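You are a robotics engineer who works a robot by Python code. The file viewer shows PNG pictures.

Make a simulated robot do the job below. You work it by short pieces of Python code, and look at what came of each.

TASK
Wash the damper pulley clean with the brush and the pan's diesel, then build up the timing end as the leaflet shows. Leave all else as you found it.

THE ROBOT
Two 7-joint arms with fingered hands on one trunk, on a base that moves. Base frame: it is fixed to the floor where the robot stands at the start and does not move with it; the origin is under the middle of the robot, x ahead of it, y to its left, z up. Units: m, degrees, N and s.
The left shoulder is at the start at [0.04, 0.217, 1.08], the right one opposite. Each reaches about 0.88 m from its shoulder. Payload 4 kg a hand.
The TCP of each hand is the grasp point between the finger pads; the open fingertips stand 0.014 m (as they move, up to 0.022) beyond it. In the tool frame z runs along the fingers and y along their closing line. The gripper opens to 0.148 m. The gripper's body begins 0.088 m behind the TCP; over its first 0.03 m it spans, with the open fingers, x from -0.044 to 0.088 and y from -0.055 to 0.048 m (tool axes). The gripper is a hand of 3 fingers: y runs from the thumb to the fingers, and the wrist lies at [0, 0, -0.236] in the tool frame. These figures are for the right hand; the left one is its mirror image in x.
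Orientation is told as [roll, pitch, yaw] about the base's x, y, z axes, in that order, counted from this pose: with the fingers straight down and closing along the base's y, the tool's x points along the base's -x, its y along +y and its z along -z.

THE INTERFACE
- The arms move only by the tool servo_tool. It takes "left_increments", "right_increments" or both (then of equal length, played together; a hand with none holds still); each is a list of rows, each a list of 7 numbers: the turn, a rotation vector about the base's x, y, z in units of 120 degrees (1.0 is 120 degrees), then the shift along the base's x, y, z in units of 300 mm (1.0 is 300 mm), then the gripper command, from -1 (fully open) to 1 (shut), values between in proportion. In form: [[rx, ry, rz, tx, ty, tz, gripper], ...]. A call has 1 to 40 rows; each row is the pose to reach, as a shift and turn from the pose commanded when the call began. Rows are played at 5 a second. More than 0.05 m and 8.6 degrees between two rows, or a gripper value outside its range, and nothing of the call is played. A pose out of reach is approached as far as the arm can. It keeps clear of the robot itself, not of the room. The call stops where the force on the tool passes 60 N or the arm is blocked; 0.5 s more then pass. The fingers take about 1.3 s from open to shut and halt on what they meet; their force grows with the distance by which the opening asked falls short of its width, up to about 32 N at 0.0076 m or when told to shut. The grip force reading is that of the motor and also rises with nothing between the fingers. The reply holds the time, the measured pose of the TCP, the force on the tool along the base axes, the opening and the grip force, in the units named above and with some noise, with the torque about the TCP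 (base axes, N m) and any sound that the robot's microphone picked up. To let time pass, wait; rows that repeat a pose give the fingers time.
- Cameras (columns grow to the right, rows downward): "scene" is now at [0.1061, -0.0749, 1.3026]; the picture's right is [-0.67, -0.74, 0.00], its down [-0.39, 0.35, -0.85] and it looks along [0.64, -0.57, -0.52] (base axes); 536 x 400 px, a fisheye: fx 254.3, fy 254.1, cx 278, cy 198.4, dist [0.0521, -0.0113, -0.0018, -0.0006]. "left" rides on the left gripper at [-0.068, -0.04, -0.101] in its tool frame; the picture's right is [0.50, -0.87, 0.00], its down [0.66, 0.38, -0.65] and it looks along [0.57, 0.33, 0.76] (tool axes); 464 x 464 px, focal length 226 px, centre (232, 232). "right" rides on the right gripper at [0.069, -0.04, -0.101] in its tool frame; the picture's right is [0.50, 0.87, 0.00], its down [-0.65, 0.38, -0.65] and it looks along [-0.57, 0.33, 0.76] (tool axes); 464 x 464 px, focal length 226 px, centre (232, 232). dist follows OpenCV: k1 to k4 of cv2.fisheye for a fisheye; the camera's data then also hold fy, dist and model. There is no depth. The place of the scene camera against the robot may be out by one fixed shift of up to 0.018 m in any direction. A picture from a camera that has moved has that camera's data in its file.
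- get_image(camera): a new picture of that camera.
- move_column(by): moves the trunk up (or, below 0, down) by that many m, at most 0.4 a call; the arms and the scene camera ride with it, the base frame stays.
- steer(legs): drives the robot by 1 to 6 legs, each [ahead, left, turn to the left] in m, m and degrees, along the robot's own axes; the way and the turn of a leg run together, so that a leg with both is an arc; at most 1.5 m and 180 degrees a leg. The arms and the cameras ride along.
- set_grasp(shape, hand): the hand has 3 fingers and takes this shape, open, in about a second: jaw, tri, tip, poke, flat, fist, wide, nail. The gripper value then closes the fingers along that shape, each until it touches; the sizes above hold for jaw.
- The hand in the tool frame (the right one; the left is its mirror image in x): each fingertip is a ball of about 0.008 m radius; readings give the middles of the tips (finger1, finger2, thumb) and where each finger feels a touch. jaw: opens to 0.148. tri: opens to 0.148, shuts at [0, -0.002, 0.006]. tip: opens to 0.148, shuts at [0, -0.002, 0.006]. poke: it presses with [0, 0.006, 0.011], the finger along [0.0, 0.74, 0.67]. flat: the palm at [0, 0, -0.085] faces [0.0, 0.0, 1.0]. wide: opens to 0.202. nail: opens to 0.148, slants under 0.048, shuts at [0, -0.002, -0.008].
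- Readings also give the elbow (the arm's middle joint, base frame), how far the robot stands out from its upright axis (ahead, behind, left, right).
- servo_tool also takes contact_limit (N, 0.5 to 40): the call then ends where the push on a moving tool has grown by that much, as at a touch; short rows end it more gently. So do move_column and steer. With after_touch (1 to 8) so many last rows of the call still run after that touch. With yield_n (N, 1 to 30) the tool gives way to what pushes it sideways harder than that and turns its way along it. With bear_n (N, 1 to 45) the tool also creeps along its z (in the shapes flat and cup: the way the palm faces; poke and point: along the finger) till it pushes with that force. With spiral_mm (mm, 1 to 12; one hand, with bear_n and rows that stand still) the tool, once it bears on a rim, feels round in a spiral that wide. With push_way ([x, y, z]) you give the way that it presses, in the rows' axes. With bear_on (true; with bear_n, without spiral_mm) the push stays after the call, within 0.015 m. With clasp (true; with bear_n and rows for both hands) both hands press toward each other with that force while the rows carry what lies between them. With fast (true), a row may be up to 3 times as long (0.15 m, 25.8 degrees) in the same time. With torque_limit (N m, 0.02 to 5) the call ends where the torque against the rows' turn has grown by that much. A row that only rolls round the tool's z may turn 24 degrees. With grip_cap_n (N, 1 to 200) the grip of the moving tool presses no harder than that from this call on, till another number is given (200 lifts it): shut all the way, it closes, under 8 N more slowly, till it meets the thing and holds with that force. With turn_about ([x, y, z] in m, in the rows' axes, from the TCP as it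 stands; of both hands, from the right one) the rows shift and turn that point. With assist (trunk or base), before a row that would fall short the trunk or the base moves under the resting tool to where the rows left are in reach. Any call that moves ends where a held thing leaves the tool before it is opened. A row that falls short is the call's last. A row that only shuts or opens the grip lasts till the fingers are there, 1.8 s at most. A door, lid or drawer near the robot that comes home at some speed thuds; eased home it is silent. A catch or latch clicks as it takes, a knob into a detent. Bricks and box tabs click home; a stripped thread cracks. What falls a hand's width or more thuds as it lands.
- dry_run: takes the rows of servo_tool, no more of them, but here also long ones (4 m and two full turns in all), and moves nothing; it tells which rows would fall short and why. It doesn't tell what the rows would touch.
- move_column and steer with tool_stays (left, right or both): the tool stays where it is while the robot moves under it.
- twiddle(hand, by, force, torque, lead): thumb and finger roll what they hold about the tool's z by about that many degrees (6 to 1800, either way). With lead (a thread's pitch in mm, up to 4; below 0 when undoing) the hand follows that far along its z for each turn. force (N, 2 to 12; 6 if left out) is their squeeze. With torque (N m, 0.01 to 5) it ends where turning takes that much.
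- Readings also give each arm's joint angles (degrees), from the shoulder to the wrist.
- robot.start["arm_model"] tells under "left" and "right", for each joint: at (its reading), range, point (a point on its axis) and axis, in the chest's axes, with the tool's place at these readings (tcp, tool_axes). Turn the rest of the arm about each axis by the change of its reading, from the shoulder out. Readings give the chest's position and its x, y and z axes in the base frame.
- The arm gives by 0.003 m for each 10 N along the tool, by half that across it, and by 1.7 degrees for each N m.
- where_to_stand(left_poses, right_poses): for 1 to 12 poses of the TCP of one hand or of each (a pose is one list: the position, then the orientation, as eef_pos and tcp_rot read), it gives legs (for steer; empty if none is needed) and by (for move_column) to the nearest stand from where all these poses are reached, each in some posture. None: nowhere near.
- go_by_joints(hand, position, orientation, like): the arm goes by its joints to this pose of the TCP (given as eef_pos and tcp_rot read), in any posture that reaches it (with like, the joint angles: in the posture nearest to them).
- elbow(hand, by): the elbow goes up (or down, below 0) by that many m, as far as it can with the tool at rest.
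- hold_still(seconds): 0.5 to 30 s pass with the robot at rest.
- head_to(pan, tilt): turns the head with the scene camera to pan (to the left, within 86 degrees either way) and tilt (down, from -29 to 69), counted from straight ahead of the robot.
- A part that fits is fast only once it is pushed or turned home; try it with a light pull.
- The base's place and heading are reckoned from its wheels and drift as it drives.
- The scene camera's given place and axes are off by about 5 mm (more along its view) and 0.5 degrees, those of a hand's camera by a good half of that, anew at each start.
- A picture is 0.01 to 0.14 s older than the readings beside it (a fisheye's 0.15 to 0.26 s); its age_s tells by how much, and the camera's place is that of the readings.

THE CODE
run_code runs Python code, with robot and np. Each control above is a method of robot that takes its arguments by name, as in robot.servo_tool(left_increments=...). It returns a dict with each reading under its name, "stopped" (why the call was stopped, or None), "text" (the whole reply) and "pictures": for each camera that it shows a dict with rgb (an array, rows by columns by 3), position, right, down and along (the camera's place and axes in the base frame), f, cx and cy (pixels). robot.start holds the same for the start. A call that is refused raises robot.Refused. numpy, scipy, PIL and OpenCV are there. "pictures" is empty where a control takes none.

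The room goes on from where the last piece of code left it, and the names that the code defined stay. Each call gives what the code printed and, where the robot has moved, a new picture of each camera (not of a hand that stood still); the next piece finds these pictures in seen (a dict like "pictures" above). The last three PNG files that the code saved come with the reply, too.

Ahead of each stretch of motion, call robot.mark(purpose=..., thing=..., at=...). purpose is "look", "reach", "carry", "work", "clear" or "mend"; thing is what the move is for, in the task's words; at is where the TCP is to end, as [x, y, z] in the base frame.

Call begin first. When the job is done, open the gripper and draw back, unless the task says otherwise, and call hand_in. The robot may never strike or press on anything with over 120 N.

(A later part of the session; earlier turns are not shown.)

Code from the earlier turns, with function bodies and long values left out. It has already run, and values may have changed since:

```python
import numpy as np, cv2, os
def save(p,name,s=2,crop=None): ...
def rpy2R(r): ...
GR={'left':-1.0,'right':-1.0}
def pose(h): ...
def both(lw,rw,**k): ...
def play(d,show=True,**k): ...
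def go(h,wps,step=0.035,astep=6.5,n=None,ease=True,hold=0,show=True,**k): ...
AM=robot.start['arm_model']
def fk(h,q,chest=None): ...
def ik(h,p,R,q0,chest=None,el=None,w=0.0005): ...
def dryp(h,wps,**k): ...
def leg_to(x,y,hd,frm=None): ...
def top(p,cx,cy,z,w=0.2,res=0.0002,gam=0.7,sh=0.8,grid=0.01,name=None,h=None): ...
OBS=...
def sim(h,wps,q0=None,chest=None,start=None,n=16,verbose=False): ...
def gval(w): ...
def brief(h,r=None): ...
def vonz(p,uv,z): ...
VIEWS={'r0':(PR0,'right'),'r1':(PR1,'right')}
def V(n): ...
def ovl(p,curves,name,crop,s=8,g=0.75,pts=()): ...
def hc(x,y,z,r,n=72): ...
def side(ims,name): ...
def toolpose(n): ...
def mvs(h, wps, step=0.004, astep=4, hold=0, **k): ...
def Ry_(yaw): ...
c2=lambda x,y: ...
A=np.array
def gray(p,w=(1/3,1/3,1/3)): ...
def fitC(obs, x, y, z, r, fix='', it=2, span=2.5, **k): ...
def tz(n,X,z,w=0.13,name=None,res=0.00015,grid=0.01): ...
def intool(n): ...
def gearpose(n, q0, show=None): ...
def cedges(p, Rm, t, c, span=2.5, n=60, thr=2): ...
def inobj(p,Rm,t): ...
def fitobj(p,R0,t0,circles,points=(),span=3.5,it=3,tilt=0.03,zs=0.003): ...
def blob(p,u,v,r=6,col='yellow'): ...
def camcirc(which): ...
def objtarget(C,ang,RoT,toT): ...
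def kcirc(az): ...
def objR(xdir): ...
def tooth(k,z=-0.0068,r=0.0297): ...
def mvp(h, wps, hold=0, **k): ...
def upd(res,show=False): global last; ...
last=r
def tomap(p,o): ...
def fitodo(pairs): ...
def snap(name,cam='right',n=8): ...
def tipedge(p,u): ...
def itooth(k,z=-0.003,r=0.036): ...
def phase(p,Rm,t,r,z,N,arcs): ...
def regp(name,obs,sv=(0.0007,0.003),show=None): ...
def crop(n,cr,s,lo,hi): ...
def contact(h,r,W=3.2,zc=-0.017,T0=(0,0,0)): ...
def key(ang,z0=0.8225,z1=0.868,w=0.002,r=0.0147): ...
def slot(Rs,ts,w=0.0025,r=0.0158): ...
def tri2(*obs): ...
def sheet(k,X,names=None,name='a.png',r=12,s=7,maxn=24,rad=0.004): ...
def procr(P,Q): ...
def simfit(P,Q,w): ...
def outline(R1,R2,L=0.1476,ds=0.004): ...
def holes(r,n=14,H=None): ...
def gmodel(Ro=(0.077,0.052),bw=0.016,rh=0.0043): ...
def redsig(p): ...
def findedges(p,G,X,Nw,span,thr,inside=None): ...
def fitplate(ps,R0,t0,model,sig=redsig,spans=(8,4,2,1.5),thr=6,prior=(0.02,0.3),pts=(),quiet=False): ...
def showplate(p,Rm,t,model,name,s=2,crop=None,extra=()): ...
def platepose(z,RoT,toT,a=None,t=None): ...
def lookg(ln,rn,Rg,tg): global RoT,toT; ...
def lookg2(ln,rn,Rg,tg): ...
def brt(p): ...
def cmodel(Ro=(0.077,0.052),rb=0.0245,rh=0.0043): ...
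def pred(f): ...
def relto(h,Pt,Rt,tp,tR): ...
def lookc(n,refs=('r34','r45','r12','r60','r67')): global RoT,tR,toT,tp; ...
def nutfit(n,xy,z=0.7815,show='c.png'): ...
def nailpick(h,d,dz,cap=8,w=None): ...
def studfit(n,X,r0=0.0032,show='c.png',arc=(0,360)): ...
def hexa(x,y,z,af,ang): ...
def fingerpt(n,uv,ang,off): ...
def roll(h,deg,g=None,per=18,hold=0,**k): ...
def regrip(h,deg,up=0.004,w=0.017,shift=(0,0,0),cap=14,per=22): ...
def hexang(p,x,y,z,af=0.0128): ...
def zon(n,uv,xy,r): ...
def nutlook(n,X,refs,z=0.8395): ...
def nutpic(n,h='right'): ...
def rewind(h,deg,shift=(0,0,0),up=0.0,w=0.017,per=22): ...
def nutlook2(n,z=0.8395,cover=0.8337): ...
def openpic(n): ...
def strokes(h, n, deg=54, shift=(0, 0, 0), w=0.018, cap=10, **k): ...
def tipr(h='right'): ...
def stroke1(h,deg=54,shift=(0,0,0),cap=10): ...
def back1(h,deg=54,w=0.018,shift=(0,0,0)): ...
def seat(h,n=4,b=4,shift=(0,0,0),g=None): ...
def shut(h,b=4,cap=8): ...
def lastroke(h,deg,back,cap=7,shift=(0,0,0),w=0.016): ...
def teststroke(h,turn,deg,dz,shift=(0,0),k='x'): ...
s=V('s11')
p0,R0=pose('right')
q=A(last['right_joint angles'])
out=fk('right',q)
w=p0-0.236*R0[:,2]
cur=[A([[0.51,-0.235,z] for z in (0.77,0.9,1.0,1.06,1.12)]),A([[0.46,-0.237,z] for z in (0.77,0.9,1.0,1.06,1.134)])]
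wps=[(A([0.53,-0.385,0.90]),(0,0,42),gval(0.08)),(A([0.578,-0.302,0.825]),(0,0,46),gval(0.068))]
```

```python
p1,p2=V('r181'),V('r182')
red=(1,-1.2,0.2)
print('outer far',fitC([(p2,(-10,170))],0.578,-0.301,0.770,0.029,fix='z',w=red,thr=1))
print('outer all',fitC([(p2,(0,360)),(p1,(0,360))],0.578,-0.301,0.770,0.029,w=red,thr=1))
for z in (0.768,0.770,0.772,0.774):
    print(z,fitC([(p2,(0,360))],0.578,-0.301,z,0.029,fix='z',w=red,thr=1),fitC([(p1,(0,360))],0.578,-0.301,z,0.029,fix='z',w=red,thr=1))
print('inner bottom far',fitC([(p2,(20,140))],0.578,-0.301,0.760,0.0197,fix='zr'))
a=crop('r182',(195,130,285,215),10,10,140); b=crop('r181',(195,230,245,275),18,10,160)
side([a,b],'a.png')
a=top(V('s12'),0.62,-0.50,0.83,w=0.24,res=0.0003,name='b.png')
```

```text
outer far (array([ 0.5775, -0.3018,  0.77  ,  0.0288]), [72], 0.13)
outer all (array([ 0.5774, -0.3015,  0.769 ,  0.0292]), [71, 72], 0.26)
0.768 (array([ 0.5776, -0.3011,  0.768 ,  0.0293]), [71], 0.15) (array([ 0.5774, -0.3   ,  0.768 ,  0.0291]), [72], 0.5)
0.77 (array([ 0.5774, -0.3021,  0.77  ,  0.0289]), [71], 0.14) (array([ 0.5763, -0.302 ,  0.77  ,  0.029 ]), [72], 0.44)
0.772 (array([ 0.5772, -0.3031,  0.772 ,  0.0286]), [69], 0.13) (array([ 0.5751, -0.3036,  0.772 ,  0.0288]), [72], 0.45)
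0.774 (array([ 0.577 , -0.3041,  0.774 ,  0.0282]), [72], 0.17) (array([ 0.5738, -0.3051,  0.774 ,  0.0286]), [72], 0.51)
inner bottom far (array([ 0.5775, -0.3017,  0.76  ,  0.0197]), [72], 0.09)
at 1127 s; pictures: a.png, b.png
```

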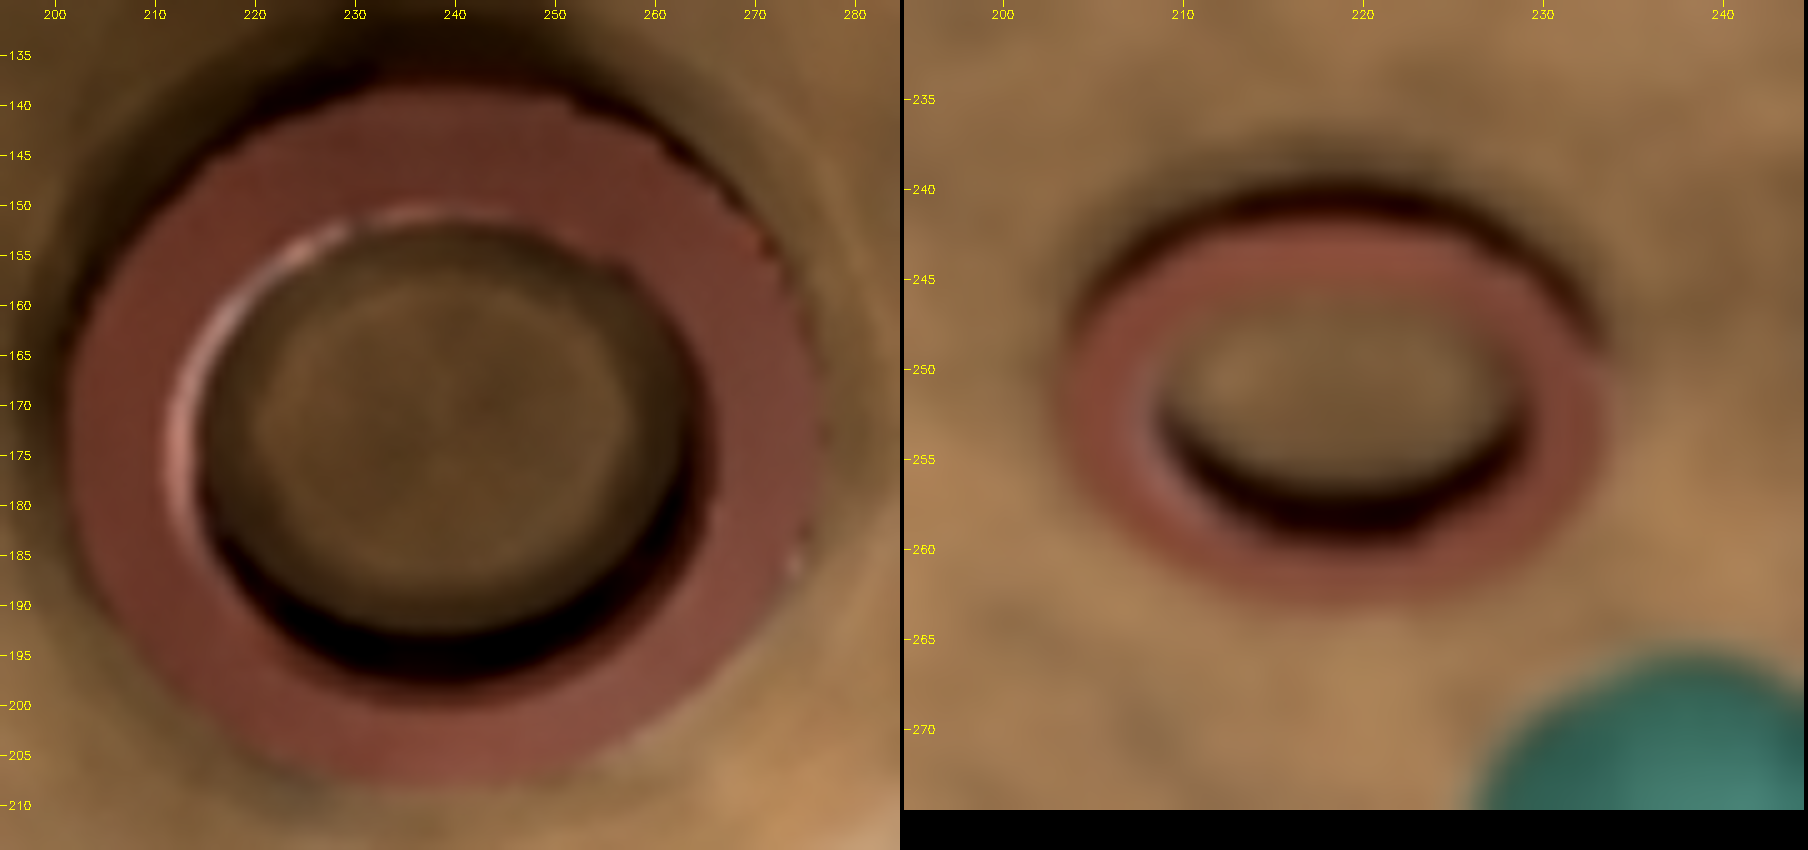

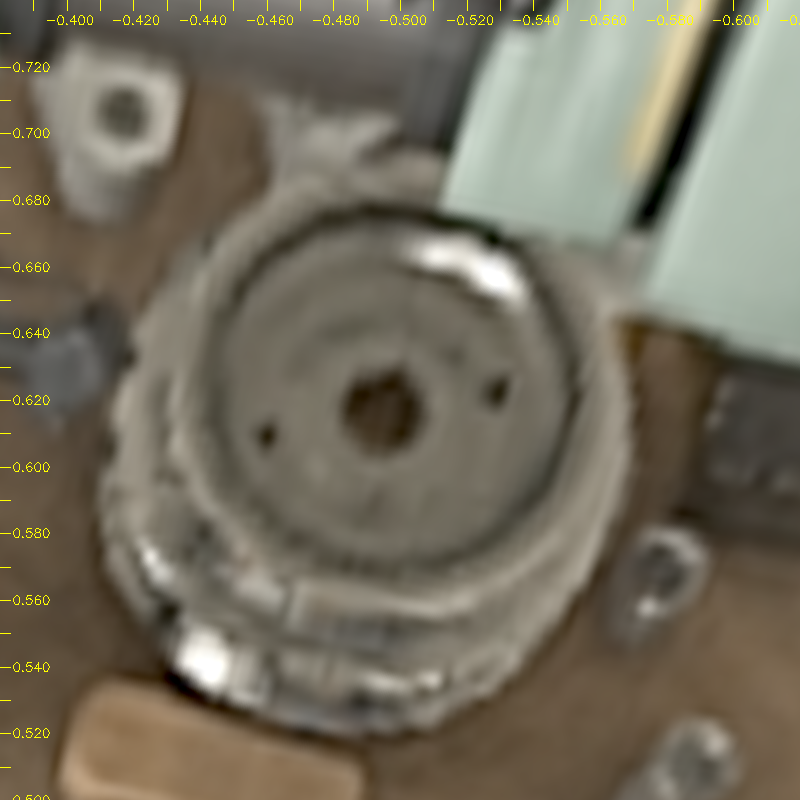

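```python
tp=toolpose('r182'); print(tp[0])
d=A([0.5775,-0.3017])-tp[0][:2]; print(d)
r=mvs('right',[((d[0],d[1],-0.040),0,gval(0.065),0.015)]); brief('right')
snap('r183'); tp=toolpose('r183'); q=fitC([(V('r183'),(-10,170))],0.5775,-0.3017,0.7695,0.0289,fix='zr',w=red,thr=1); print(tp[0],q)
save(V('r183'),'a.png',s=3)
```

```text
[ 0.5782 -0.3009  0.8253]
[-0.0007 -0.0008]
t 1128.3 stop: None | right [0.5761, -0.3014, 0.7854] [-0.2, 0.1, 46.0] F [0.3, 0.7, -0.2] T [-0.01, 0.0, 0.04] w 0.0641 gf 0.1
   tips [[0.0331, 0.019, 0.0019], [-0.035, 0.0189, 0.0015], [-0.0005, -0.0396, 0.0023]] right no touch
[ 0.5772 -0.301   0.7867] (array([ 0.5768, -0.3   ,  0.7695,  0.0289]), [69], 0.24)
at 1128 s; pictures: scene, right, a.png
```

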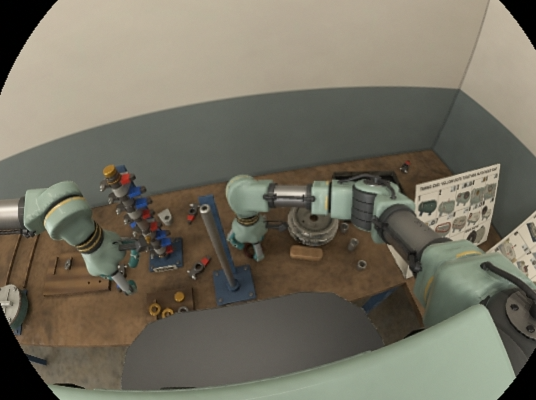

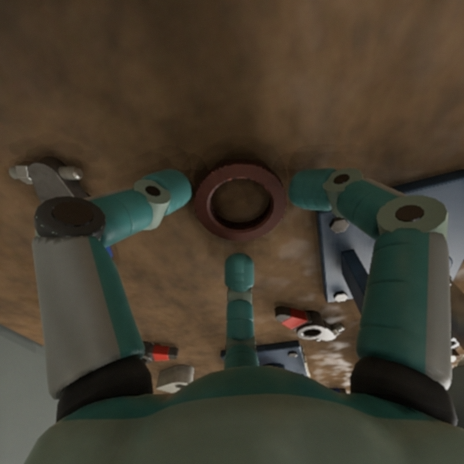

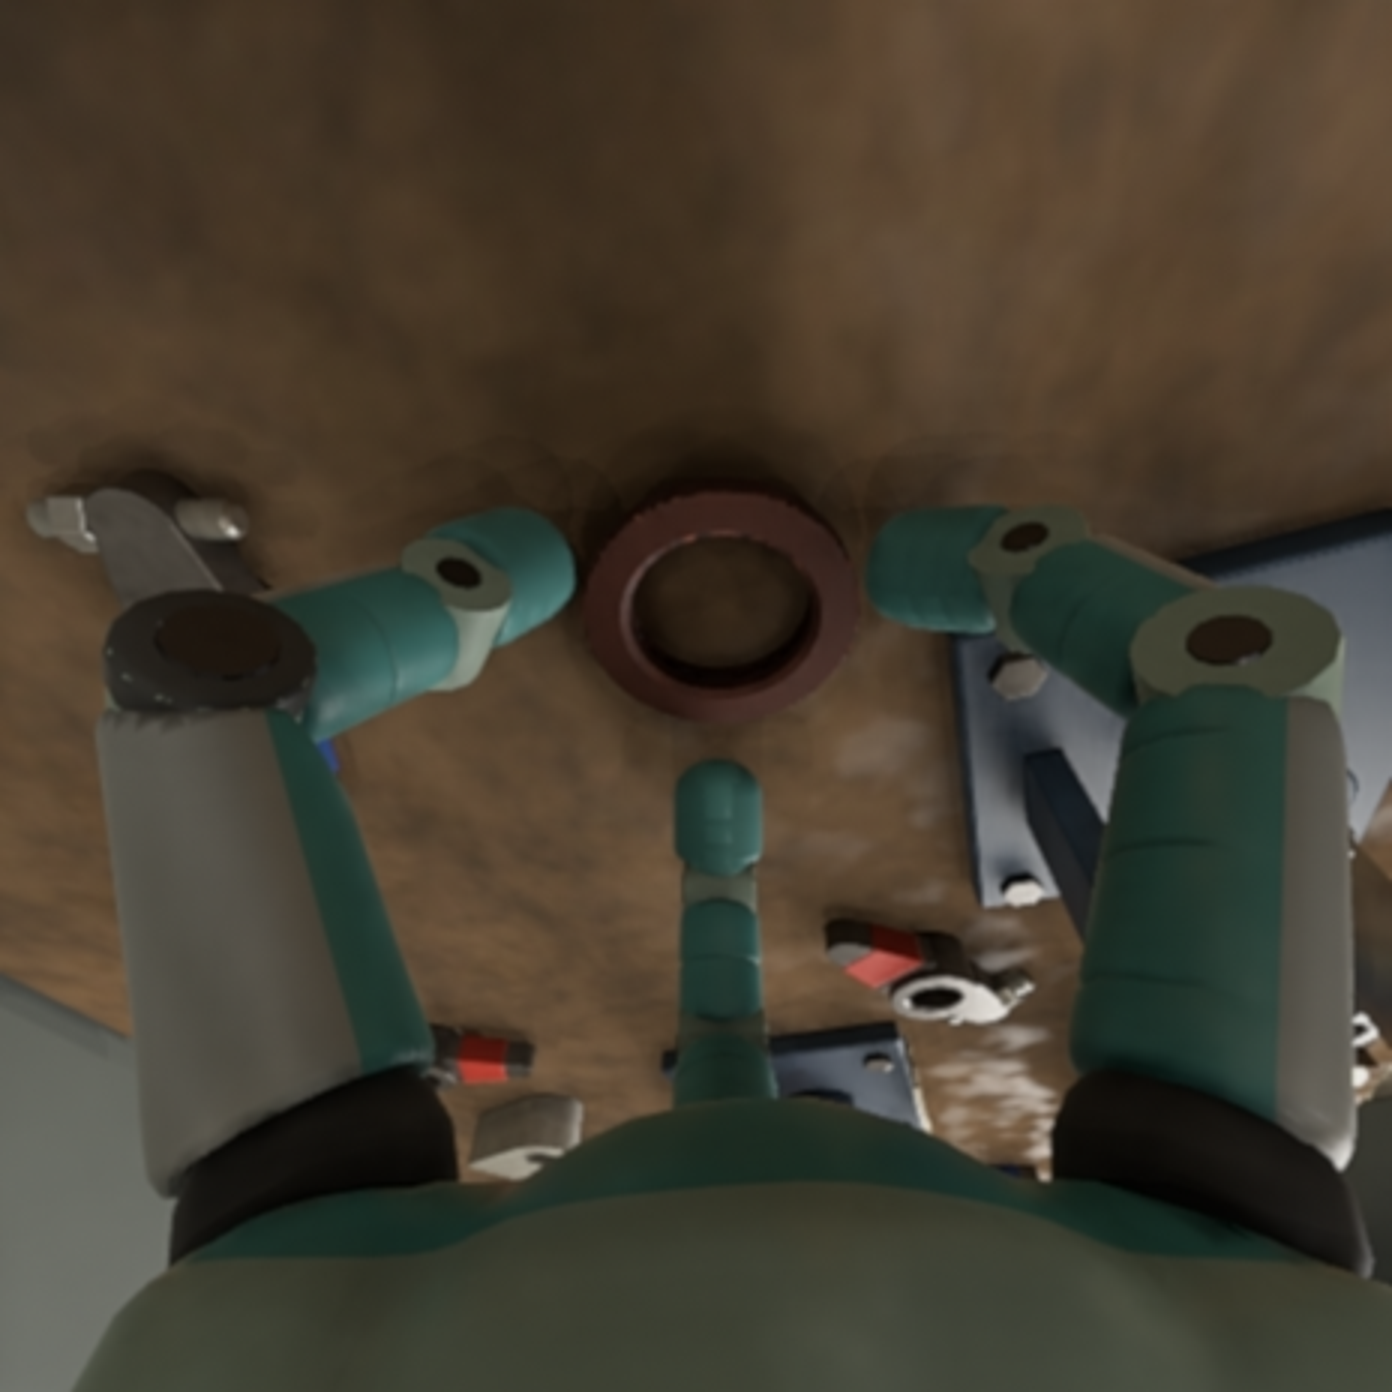

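```python
ok=nailpick('right',(-0.0002,0.0003),0.016,cap=8)
print(last['text'][:900])
snap('r184'); save(V('r184'),'a.png',s=3)
```

```text
t 1130.0 stop: stopped in row 6 (right hand): the force on the tool changed by as much as was asked; the commanded pose now lies on the row's line, as far along as the tool got | right [0.5767, -0.3031, 0.7702] [-0.1, 0.1, 46.0] F [-0.6, -0.2, 1.7] T [-0.01, 0.09, 0.01] w 0.064 gf 0.0
   tips [[0.0347, 0.0206, 0.0025], [-0.0355, 0.0201, 0.0017], [-0.0006, -0.041, 0.0014]] right_touch: [[0.0348, 0.0195, 0.0111], -, -]
   | stopped in row 6 (right hand): the force on the tool changed by as much as was asked; the commanded pose now lies on the row's line, as far along as the tool got
t 1131.8 stop: None | right [0.5778, -0.3019, 0.7719] [-0.5, 0.1, 45.9] F [-0.4, -0.5, 4.7] T [-0.13, -0.09, -0.02] w 0.0497 gf 5.6
   tips [[0.0288, 0.0156, -0.0061], [-0.0278, 0.0156, -0.007], [0.0002, -0.0335, -0.0051]] right_touch: [[0.0263, 0.0125, 0.0003], [-0.0234, 0.0162, 0.0008], [-0.0007, -0.0287, 0.0013]]
t: 1131.8
left_eef_pos: [0.4413, -0.0122, 0.9615]
left_tcp_rot: [-0.4, -0.1, -58.8]
left_ft_force: [-0.6, 1.0, 0.6]
left_mean force: [0.07, -0.2, 0.26]
left_ft_torque: [0.03, 0.03, -0.01]
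left_gripper_width: 0.0381
left_gripper_force: 0.1
left_shape: nail
left_fingertips: [[-0.024, 0.0144, -0.0081], [0.0241, 0.0143, -0.0086], [-0.0002, -0.0278, -0.0079]]
left_joint angles: [104.9, 54.7, -124.7, 132.7, -121.7, 80.0, -96.5]
left_elbow: [0.3426, 0.2241, 1.3067]
right_eef_pos: [0.5778, -0.3019, 0.7719]
right_tcp_rot: [-0.5, 0.1, 45.9]
right_ft_force: [-0.4, -0.5, 4.7]
right_mean force: [-0.63, -0.83, 5.64]
right_ft_torque: [-0.13, -0.09, -0.02]
right_gripper_width: 0.0497
right_gripper_force: 5.6
right_shape: nail
right_fingertips: [[0.0288, 0.0156, -0.0061], [-0.0278, 0.0156, -0.007], [0.0002, -0.0335, -0.0051]]
right_touch: [[0.0263, 0.0125, 0.0003], [-0.0234, 0.0162, 0.0008], [-0.0007, -0
at 1132 s; pictures: scene, right, a.png
```

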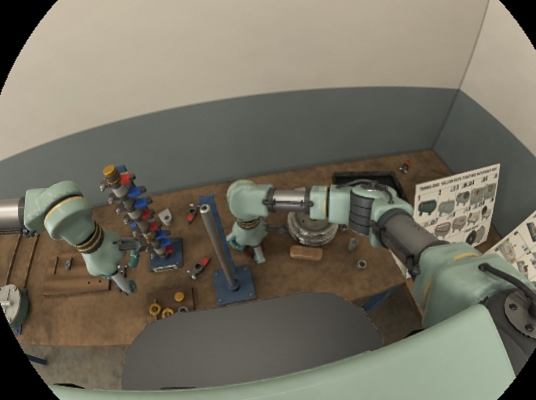

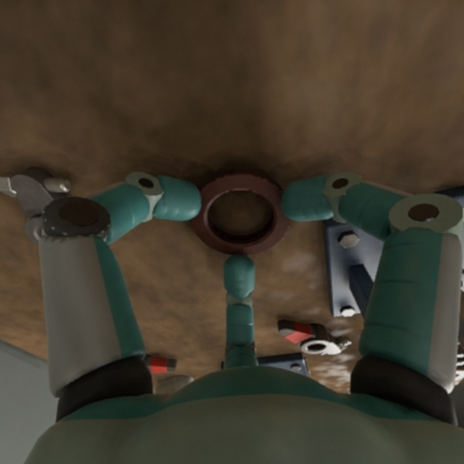

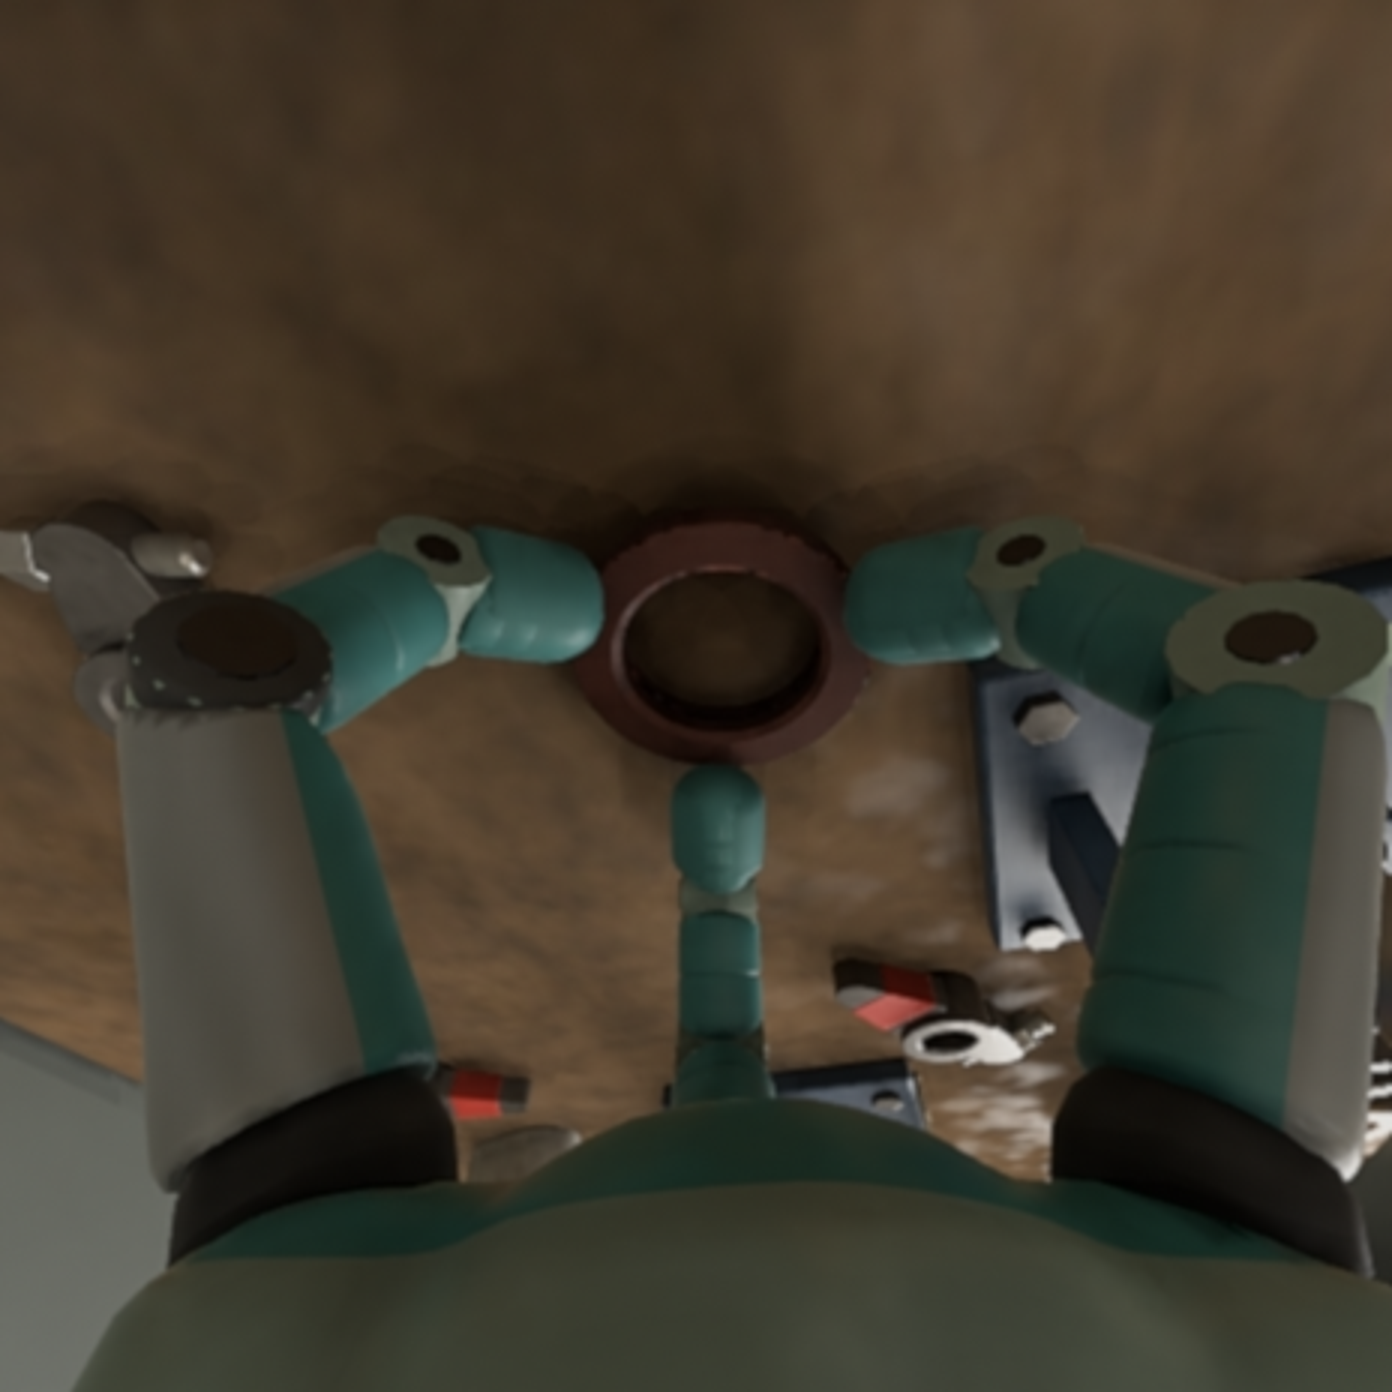

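```python
robot.mark(purpose='mend',thing='oil seal',at=[0.577,-0.302,0.775])
r=mvs('right',[((0,0,0.006),0,gval(0.058),0.006),((0,0,0.024),0,gval(0.10),0.012)]); brief('right')
r=robot.set_grasp(shape='tip',hand='right'); upd(r); GR['right']=-1; brief('right')
snap('r185'); tp=toolpose('r185'); q=fitC([(V('r185'),(-10,170))],0.5775,-0.3017,0.7695,0.0289,fix='zr',w=red,thr=1,span=4); print(tp[0],q)
```

```text
t 1132.9 stop: None | right [0.5758, -0.303, 0.796] [-0.2, 0.0, 46.0] F [0.5, -0.5, -0.7] T [0.01, -0.02, -0.02] w 0.1063 gf 0.0
   tips [[0.0493, 0.0276, 0.0074], [-0.0483, 0.028, 0.0066], [-0.0006, -0.0552, 0.0059]] right no touch
t 1133.8 stop: None | right [0.5758, -0.3031, 0.7959] [-0.2, 0.0, 46.0] F [0.6, -0.7, -0.4] T [0.01, 0.0, 0.02] w 0.1448 gf 0.0
   tips [[0.0708, 0.0408, 0.006], [-0.0708, 0.0412, 0.0051], [-0.0004, -0.0817, 0.0066]] right no touch
[ 0.577  -0.3026  0.7942] (array([ 0.5768, -0.3036,  0.7695,  0.0289]), [72], 0.14)
at 1134 s; pictures: scene, right
```

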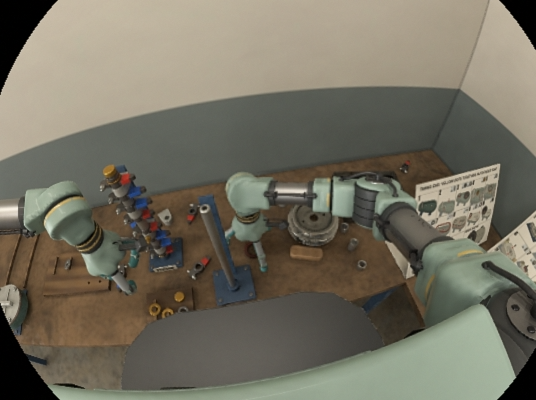

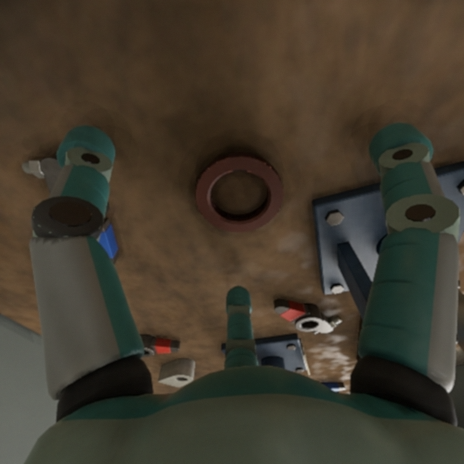

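```python
robot.mark(purpose='reach',thing='oil seal',at=[0.577,-0.303,0.775])
g=gval(0.067)
rows=[[0,0,0,-0.0002/0.3*k/5,-0.0005/0.3*k/5,-0.012/0.3*k/5,g] for k in range(1,6)]
r=robot.servo_tool(right_increments=rows); upd(r); GR['right']=g; brief('right')
r=mvs('right',[((0,0,-0.015),0,None,0.003)],contact_limit=3); brief('right')
if r['stopped']:
    r=robot.servo_tool(right_increments=[[0,0,0,0,0,0,1]]*3,bear_n=2,grip_cap_n=10); GR['right']=1; upd(r); brief('right')
snap('r186'); save(V('r186'),'a.png',s=3)
```

```text
t 1135.5 stop: None | right [0.5755, -0.3034, 0.782] [-0.2, 0.0, 46.0] F [0.8, 0.5, 0.4] T [-0.01, -0.02, 0.02] w 0.0737 gf 0.0
   tips [[0.0371, 0.021, 0.0054], [-0.0362, 0.0207, 0.0059], [-0.0004, -0.0468, 0.0053]] right no touch
t 1137.0 stop: stopped in row 5 (right hand): the force on the tool changed by as much as was asked; the commanded pose now lies on the row's line, as far along as the tool got | right [0.5752, -0.3021, 0.7752] [-0.1, 0.1, 46.0] F [-0.5, -0.4, 0.1] T [0.0, -0.04, 0.0] w 0.0668 gf 0.2
   tips [[0.0361, 0.0213, 0.0061], [-0.036, 0.0211, 0.0062], [0.0, -0.0413, 0.0056]] right no touch
   | stopped in row 5 (right hand): the force on the tool changed by as much as was asked; the commanded pose now lies on the row's line, as far along as the tool got
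t 1139.4 stop: None | right [0.5758, -0.3015, 0.7744] [-0.1, 0.1, 46.0] F [0.1, 1.0, 1.2] T [0.02, 0.04, 0.0] w 0.0529 gf 10.0
   tips [[0.0299, 0.0164, 0.0061], [-0.0299, 0.0171, 0.0056], [-0.0001, -0.0341, 0.0062]] right_touch: [[0.0264, 0.0143, 0.007], [-0.025, 0.0155, 0.006], [-0.0002, -0.0282, 0.0057]]
at 1139 s; pictures: scene, right, a.png
```

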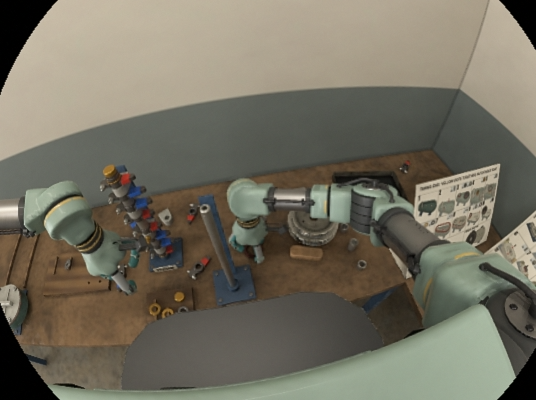

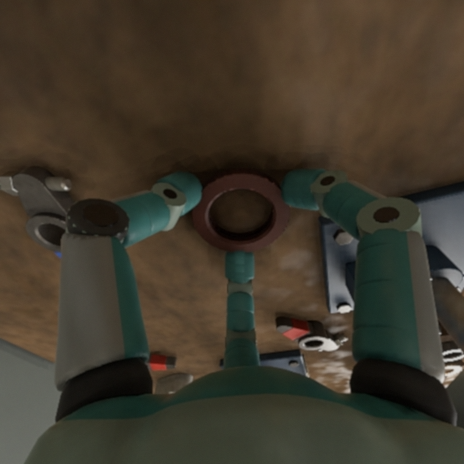

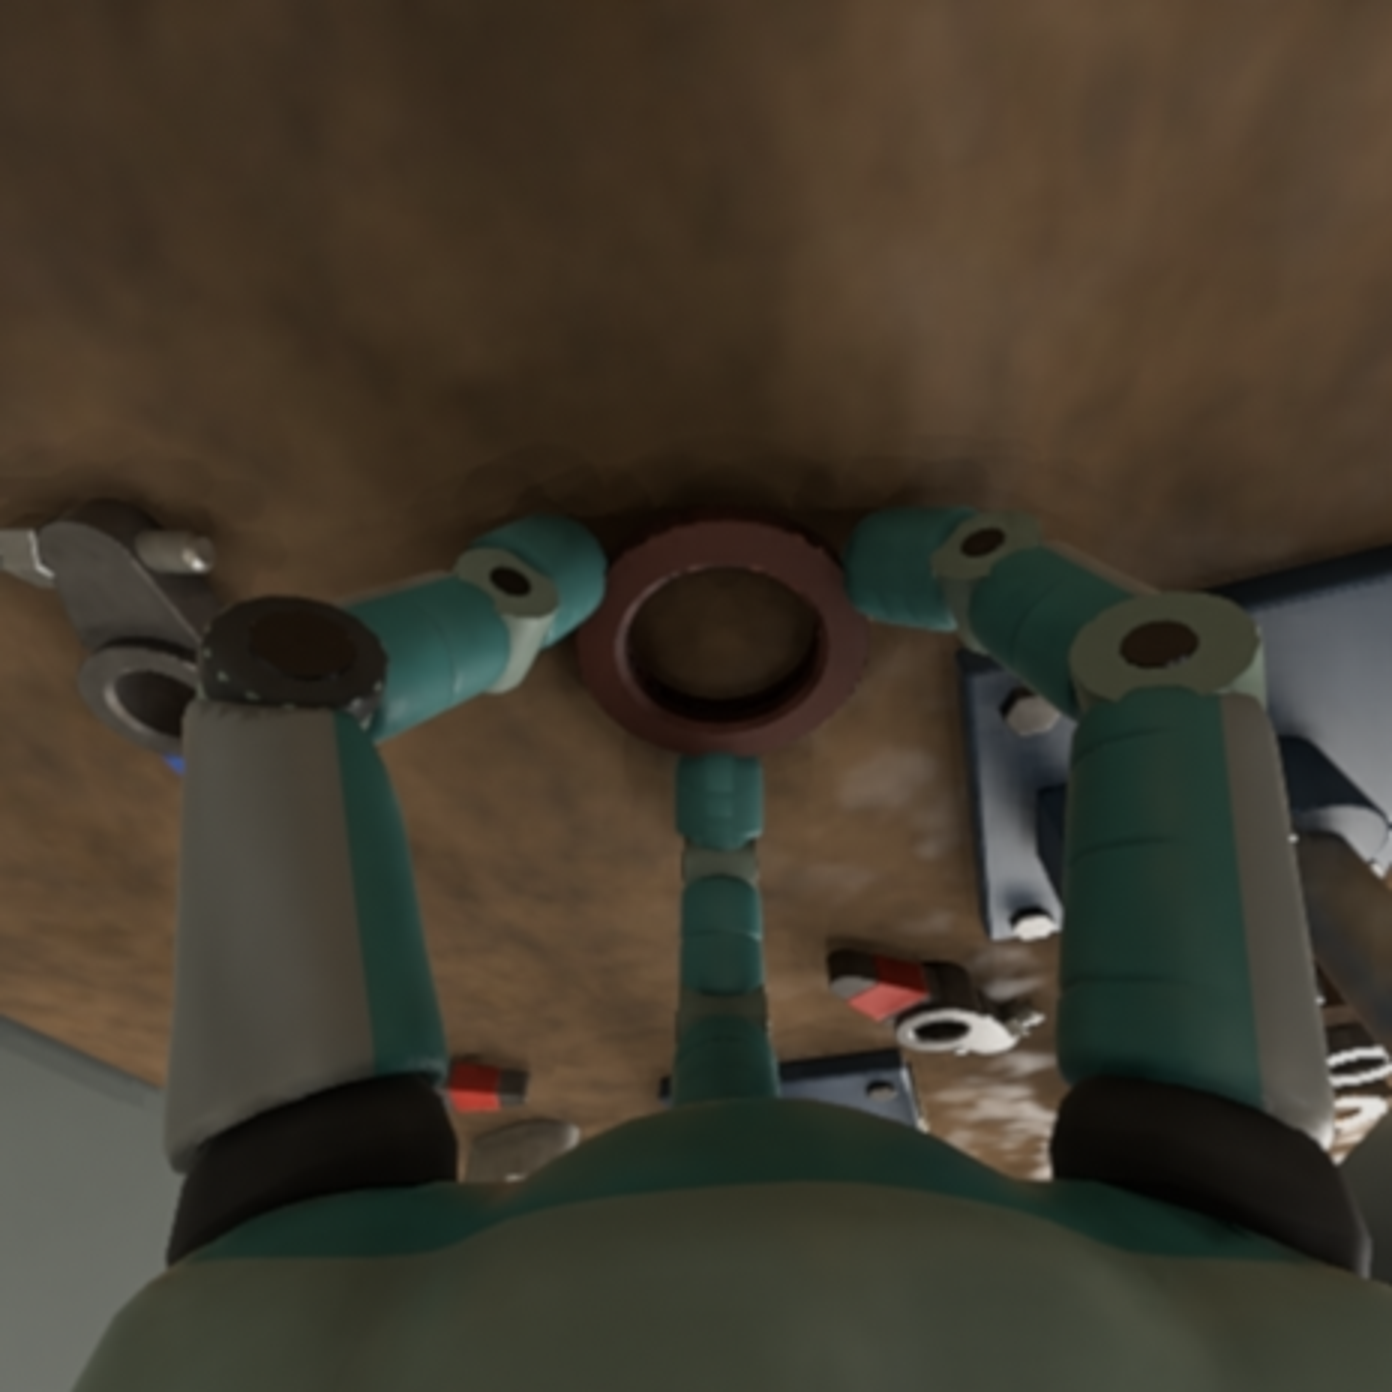

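```python
save(V('s10'),'a.png',s=3); print(VIEWS['s10'][0]['position'])
rw=[(A([0.574,-0.305,0.815]),(0,0,46),1),(A([0.52,-0.39,0.90]),(0,0,46),1),(A([0.44,-0.46,0.96]),(0,0,46),1)]
sim('right',rw)
lw=[(A([0.39,0.12,0.98]),(0,0,-59),GR['left'])]
sim('left',lw)
cp=A(last['chest position']); cR=A(last['chest axes']).T
for b in [(0.03,0.58),(0.07,0.58),(0.03,0.52),(0.045,0.65)]:
    ch=(A([b[0]+0.005,b[1],1.265]),np.eye(3))
    for yaw in (46,):
        q=A([63.,15,-86,84,95,-101,-34])
        for z in (0.95,0.84):
            q,ep,er,pts=ik('right',A([0.40,0.72,z]),rpy2R((0,0,yaw)),q,ch,w=0.002); print(b,yaw,z,q.round(),round(ep,4),round(er,3),pts[3].round(2))
print([AM['right']['range']])
```

```text
[0.1409 0.6586 1.4783]
right end q [  76.   48.  -90.  136.  112. -109.  -11.] el [ 0.409 -0.738  1.205] short 0.0 {'leaflet': 0.098, 'post': 0.03, 'pattern': 0.229}
left end q [ 120.   82. -134.  132. -124.   92. -129.] el [0.185 0.298 1.281] short 0.0 {'leaflet': 0.618, 'post': 0.119, 'pattern': 0.107}
(0.03, 0.58) 46 0.95 [  80.   -7.  -94.   93.  114. -106.   -1.] 0.0 0.002 [0.42 0.44 1.2 ]
(0.03, 0.58) 46 0.84 [ 67.  -8. -99.  84.  98. -99. -10.] 0.0 0.001 [0.4  0.44 1.12]
(0.07, 0.58) 46 0.95 [  81.   -8.  -96.  100.  113. -104.    6.] 0.0 0.002 [0.46 0.45 1.21]
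(0.07, 0.58) 46 0.84 [  67.   -8. -102.   92.   98.  -99.   -2.] 0.0 0.001 [0.44 0.45 1.12]
(0.03, 0.52) 46 0.95 [  78.  -17.  -92.   80.  113. -108.   -4.] 0.0 0.002 [0.4  0.44 1.2 ]
(0.03, 0.52) 46 0.84 [ 65. -18. -98.  70.  98. -99. -14.] 0.0 0.0 [0.38 0.45 1.12]
(0.045, 0.65) 46 0.95 [  81.    3.  -96.  108.  113. -104.    3.] 0.0 0.002 [0.45 0.45 1.21]
(0.045, 0.65) 46 0.84 [  68.    3. -101.  100.   96. -100.   -5.] 0.0 0.001 [0.42 0.45 1.12]
[[[-66.0, 170.0], [-23.0, 147.0], [-147.0, 147.0], [2.0, 144.0], [-164.0, 164.0], [-164.0, 164.0], [-172.0, 172.0]]]
at 1139 s; pictures: a.png
```

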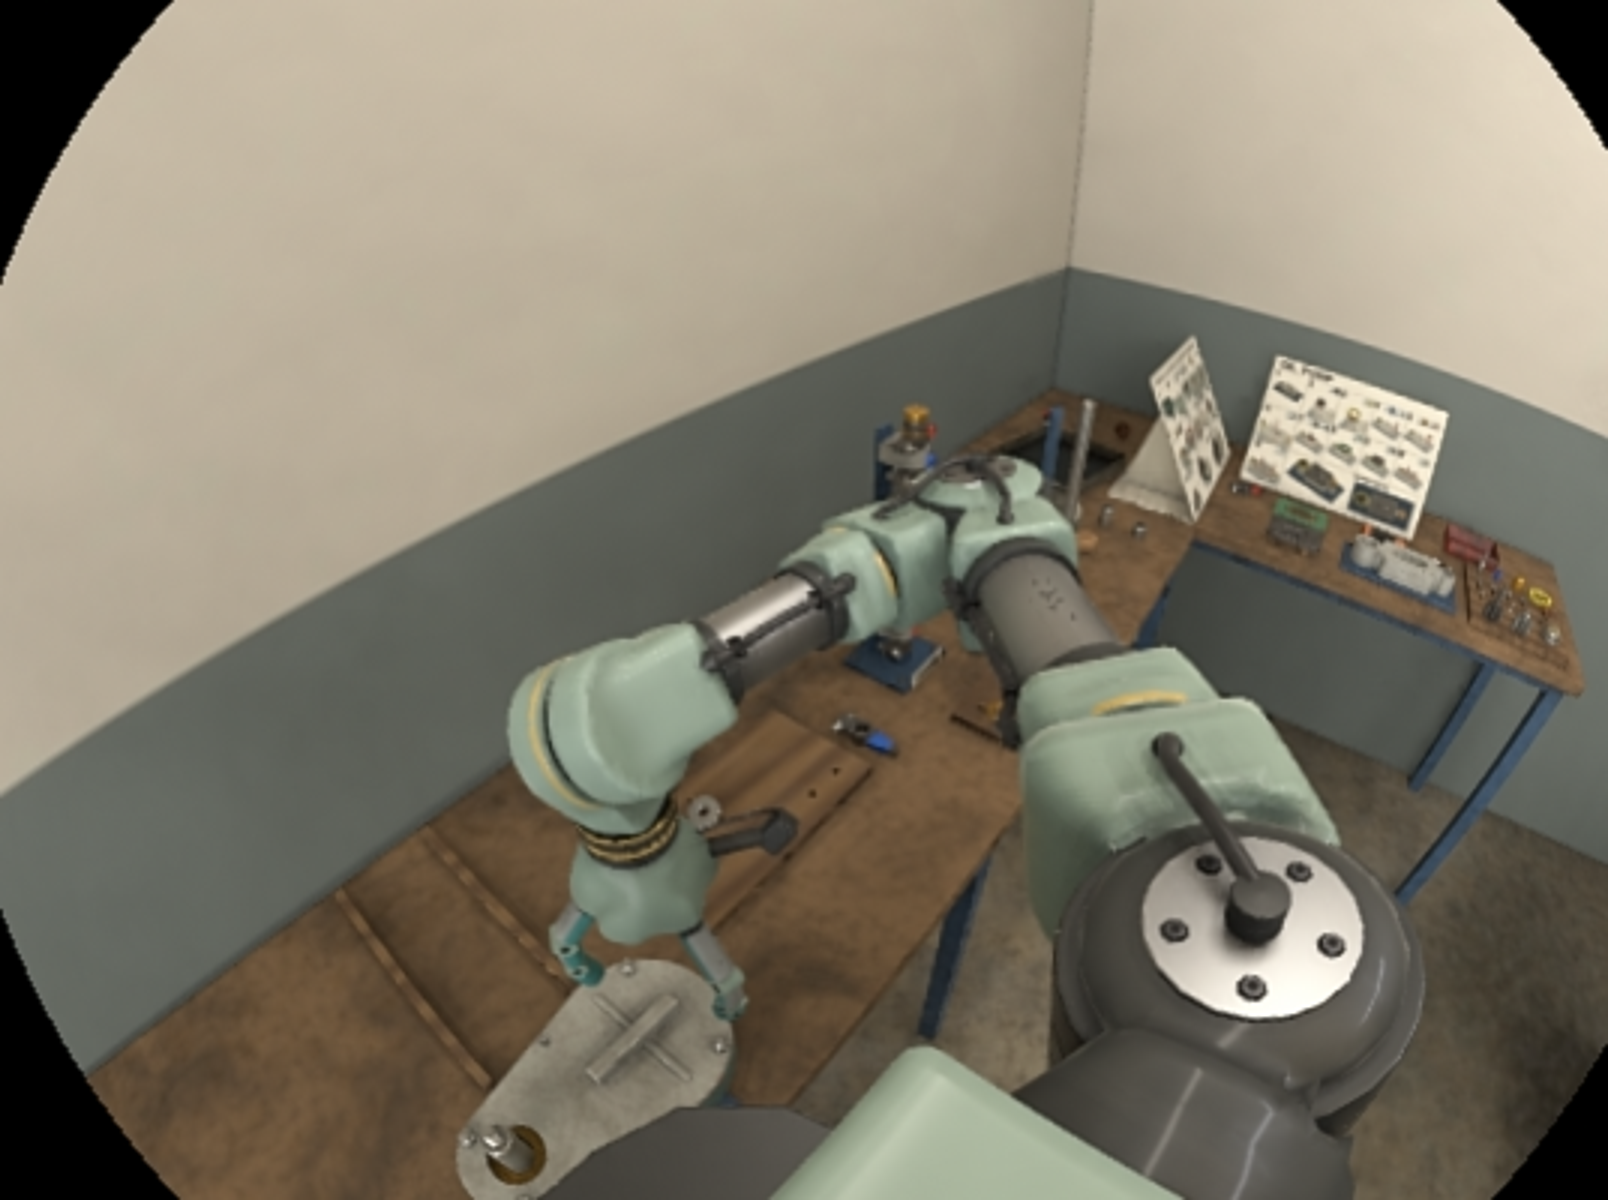

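```python
robot.mark(purpose='carry',thing='oil seal',at=[0.400,0.720,0.845])
lw=[(A([0.42,0.13,0.97]),(0,0,-50),GR['left'])]
sim('left',lw)
r=play(both(lw,rw,step=0.028),show=False); brief('right'); brief('left')
snap('r187'); snap('s13','scene'); save(V('r187'),'a.png',s=3)
```

```text
left end q [ 116.   78. -132.  125. -121.   87. -121.] el [0.209 0.293 1.288] short 0.0 {'leaflet': 0.619, 'post': 0.12, 'pattern': 0.105}
t 1142.9 stop: None | right [0.4382, -0.4614, 0.9597] [0.0, 0.1, 45.9] F [0.3, 0.1, -0.1] T [0.01, -0.02, 0.04] w 0.0533 gf 10.0
   tips [[0.0299, 0.0164, 0.0061], [-0.0299, 0.0171, 0.0056], [-0.0001, -0.0341, 0.0062]] right_touch: [[0.0255, 0.0139, 0.0065], [-0.0249, 0.0151, 0.0054], [-0.0002, -0.0279, 0.0062]]
t 1142.9 stop: None | left [0.4194, 0.1285, 0.9692] [-0.3, 0.0, -50.2] F [-0.2, 0.1, -0.4] T [-0.02, 0.01, -0.01] w 0.0381 gf 0.0
   tips [[-0.024, 0.0144, -0.0081], [0.0241, 0.0143, -0.0086], [-0.0002, -0.0278, -0.0079]] left no touch
at 1143 s; pictures: scene, right, left, a.png
```

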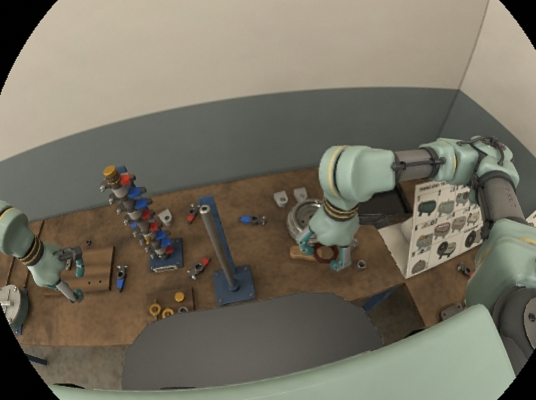

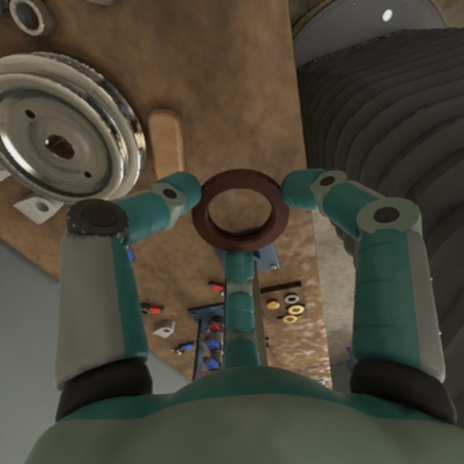

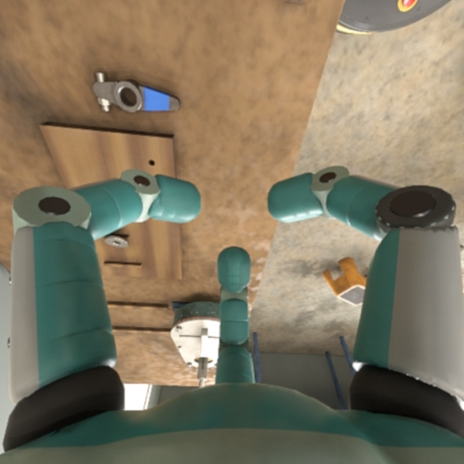

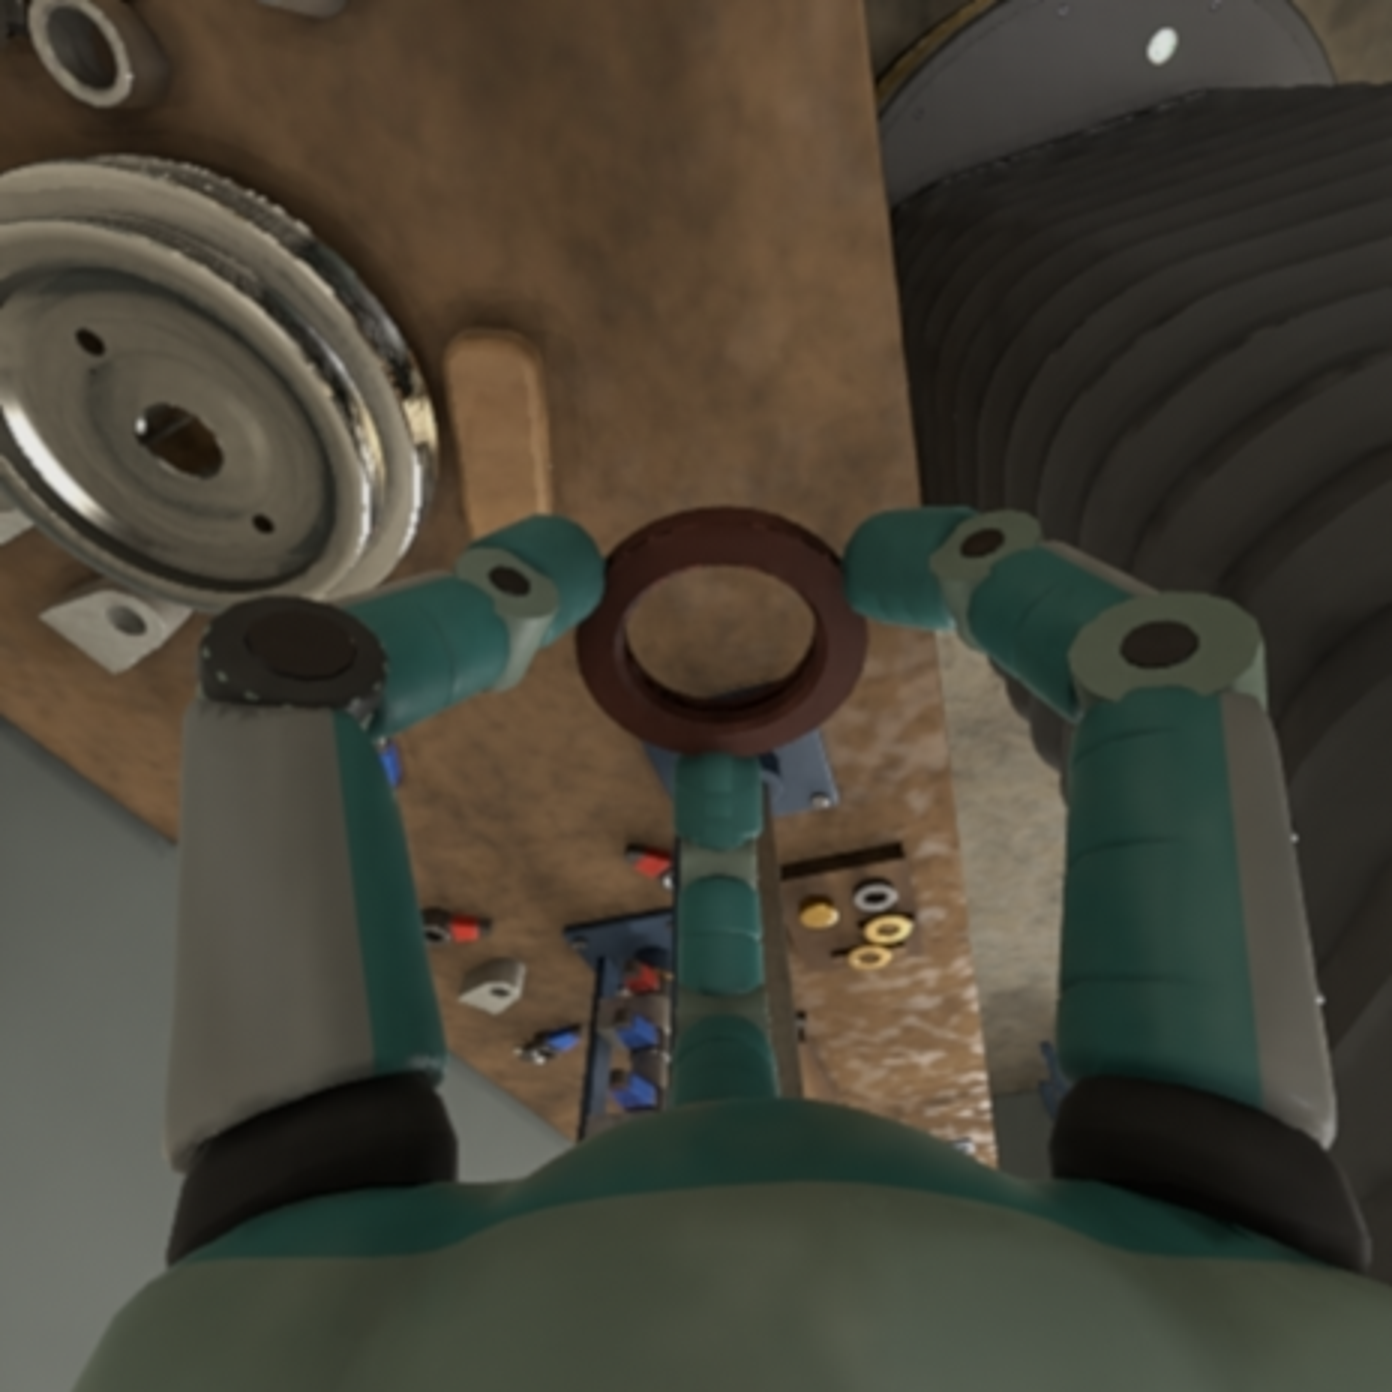

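```python
pl=seen['left']; print('floor thing',vonz(pl,A([[347,280]]),0.05))
print(last['robot x, y, heading'],last['stands out'])
b0=last['robot x, y, heading']
P=[(-0.04,-0.18,0),(-0.04,0.32,0),(0.04,0.58,0)]
legs=[];f=b0
for p in P: legs.append(leg_to(*p,frm=f)); f=p
print(np.round(legs,3))
r=robot.steer(legs=legs); upd(r,False); print(r['stopped'],r['robot x, y, heading']); brief('right')
snap('r188'); snap('s14','scene')
```

```text
floor thing [[-0.6258  1.2355  0.05  ]]
[0.0926, -0.2795, 2.1] [0.416, 0.276, 0.645, 0.53]
[[-0.131  0.102 -2.1  ]
 [ 0.     0.5    0.   ]
 [ 0.08   0.26   0.   ]]
None [0.0567, 0.5773, -0.2]
t 1149.3 stop: None | right [0.3929, 0.3872, 0.9597] [0.1, 0.0, 43.7] F [0.0, 0.7, 0.3] T [-0.02, 0.05, 0.01] w 0.0533 gf 9.8
   tips [[0.0299, 0.0164, 0.0061], [-0.0299, 0.0171, 0.0056], [-0.0001, -0.0341, 0.0062]] right_touch: [[0.0249, 0.0135, 0.006], [-0.0255, 0.0137, 0.0061], [-0.0004, -0.0295, 0.0063]]
at 1149 s; pictures: scene, right, left
```

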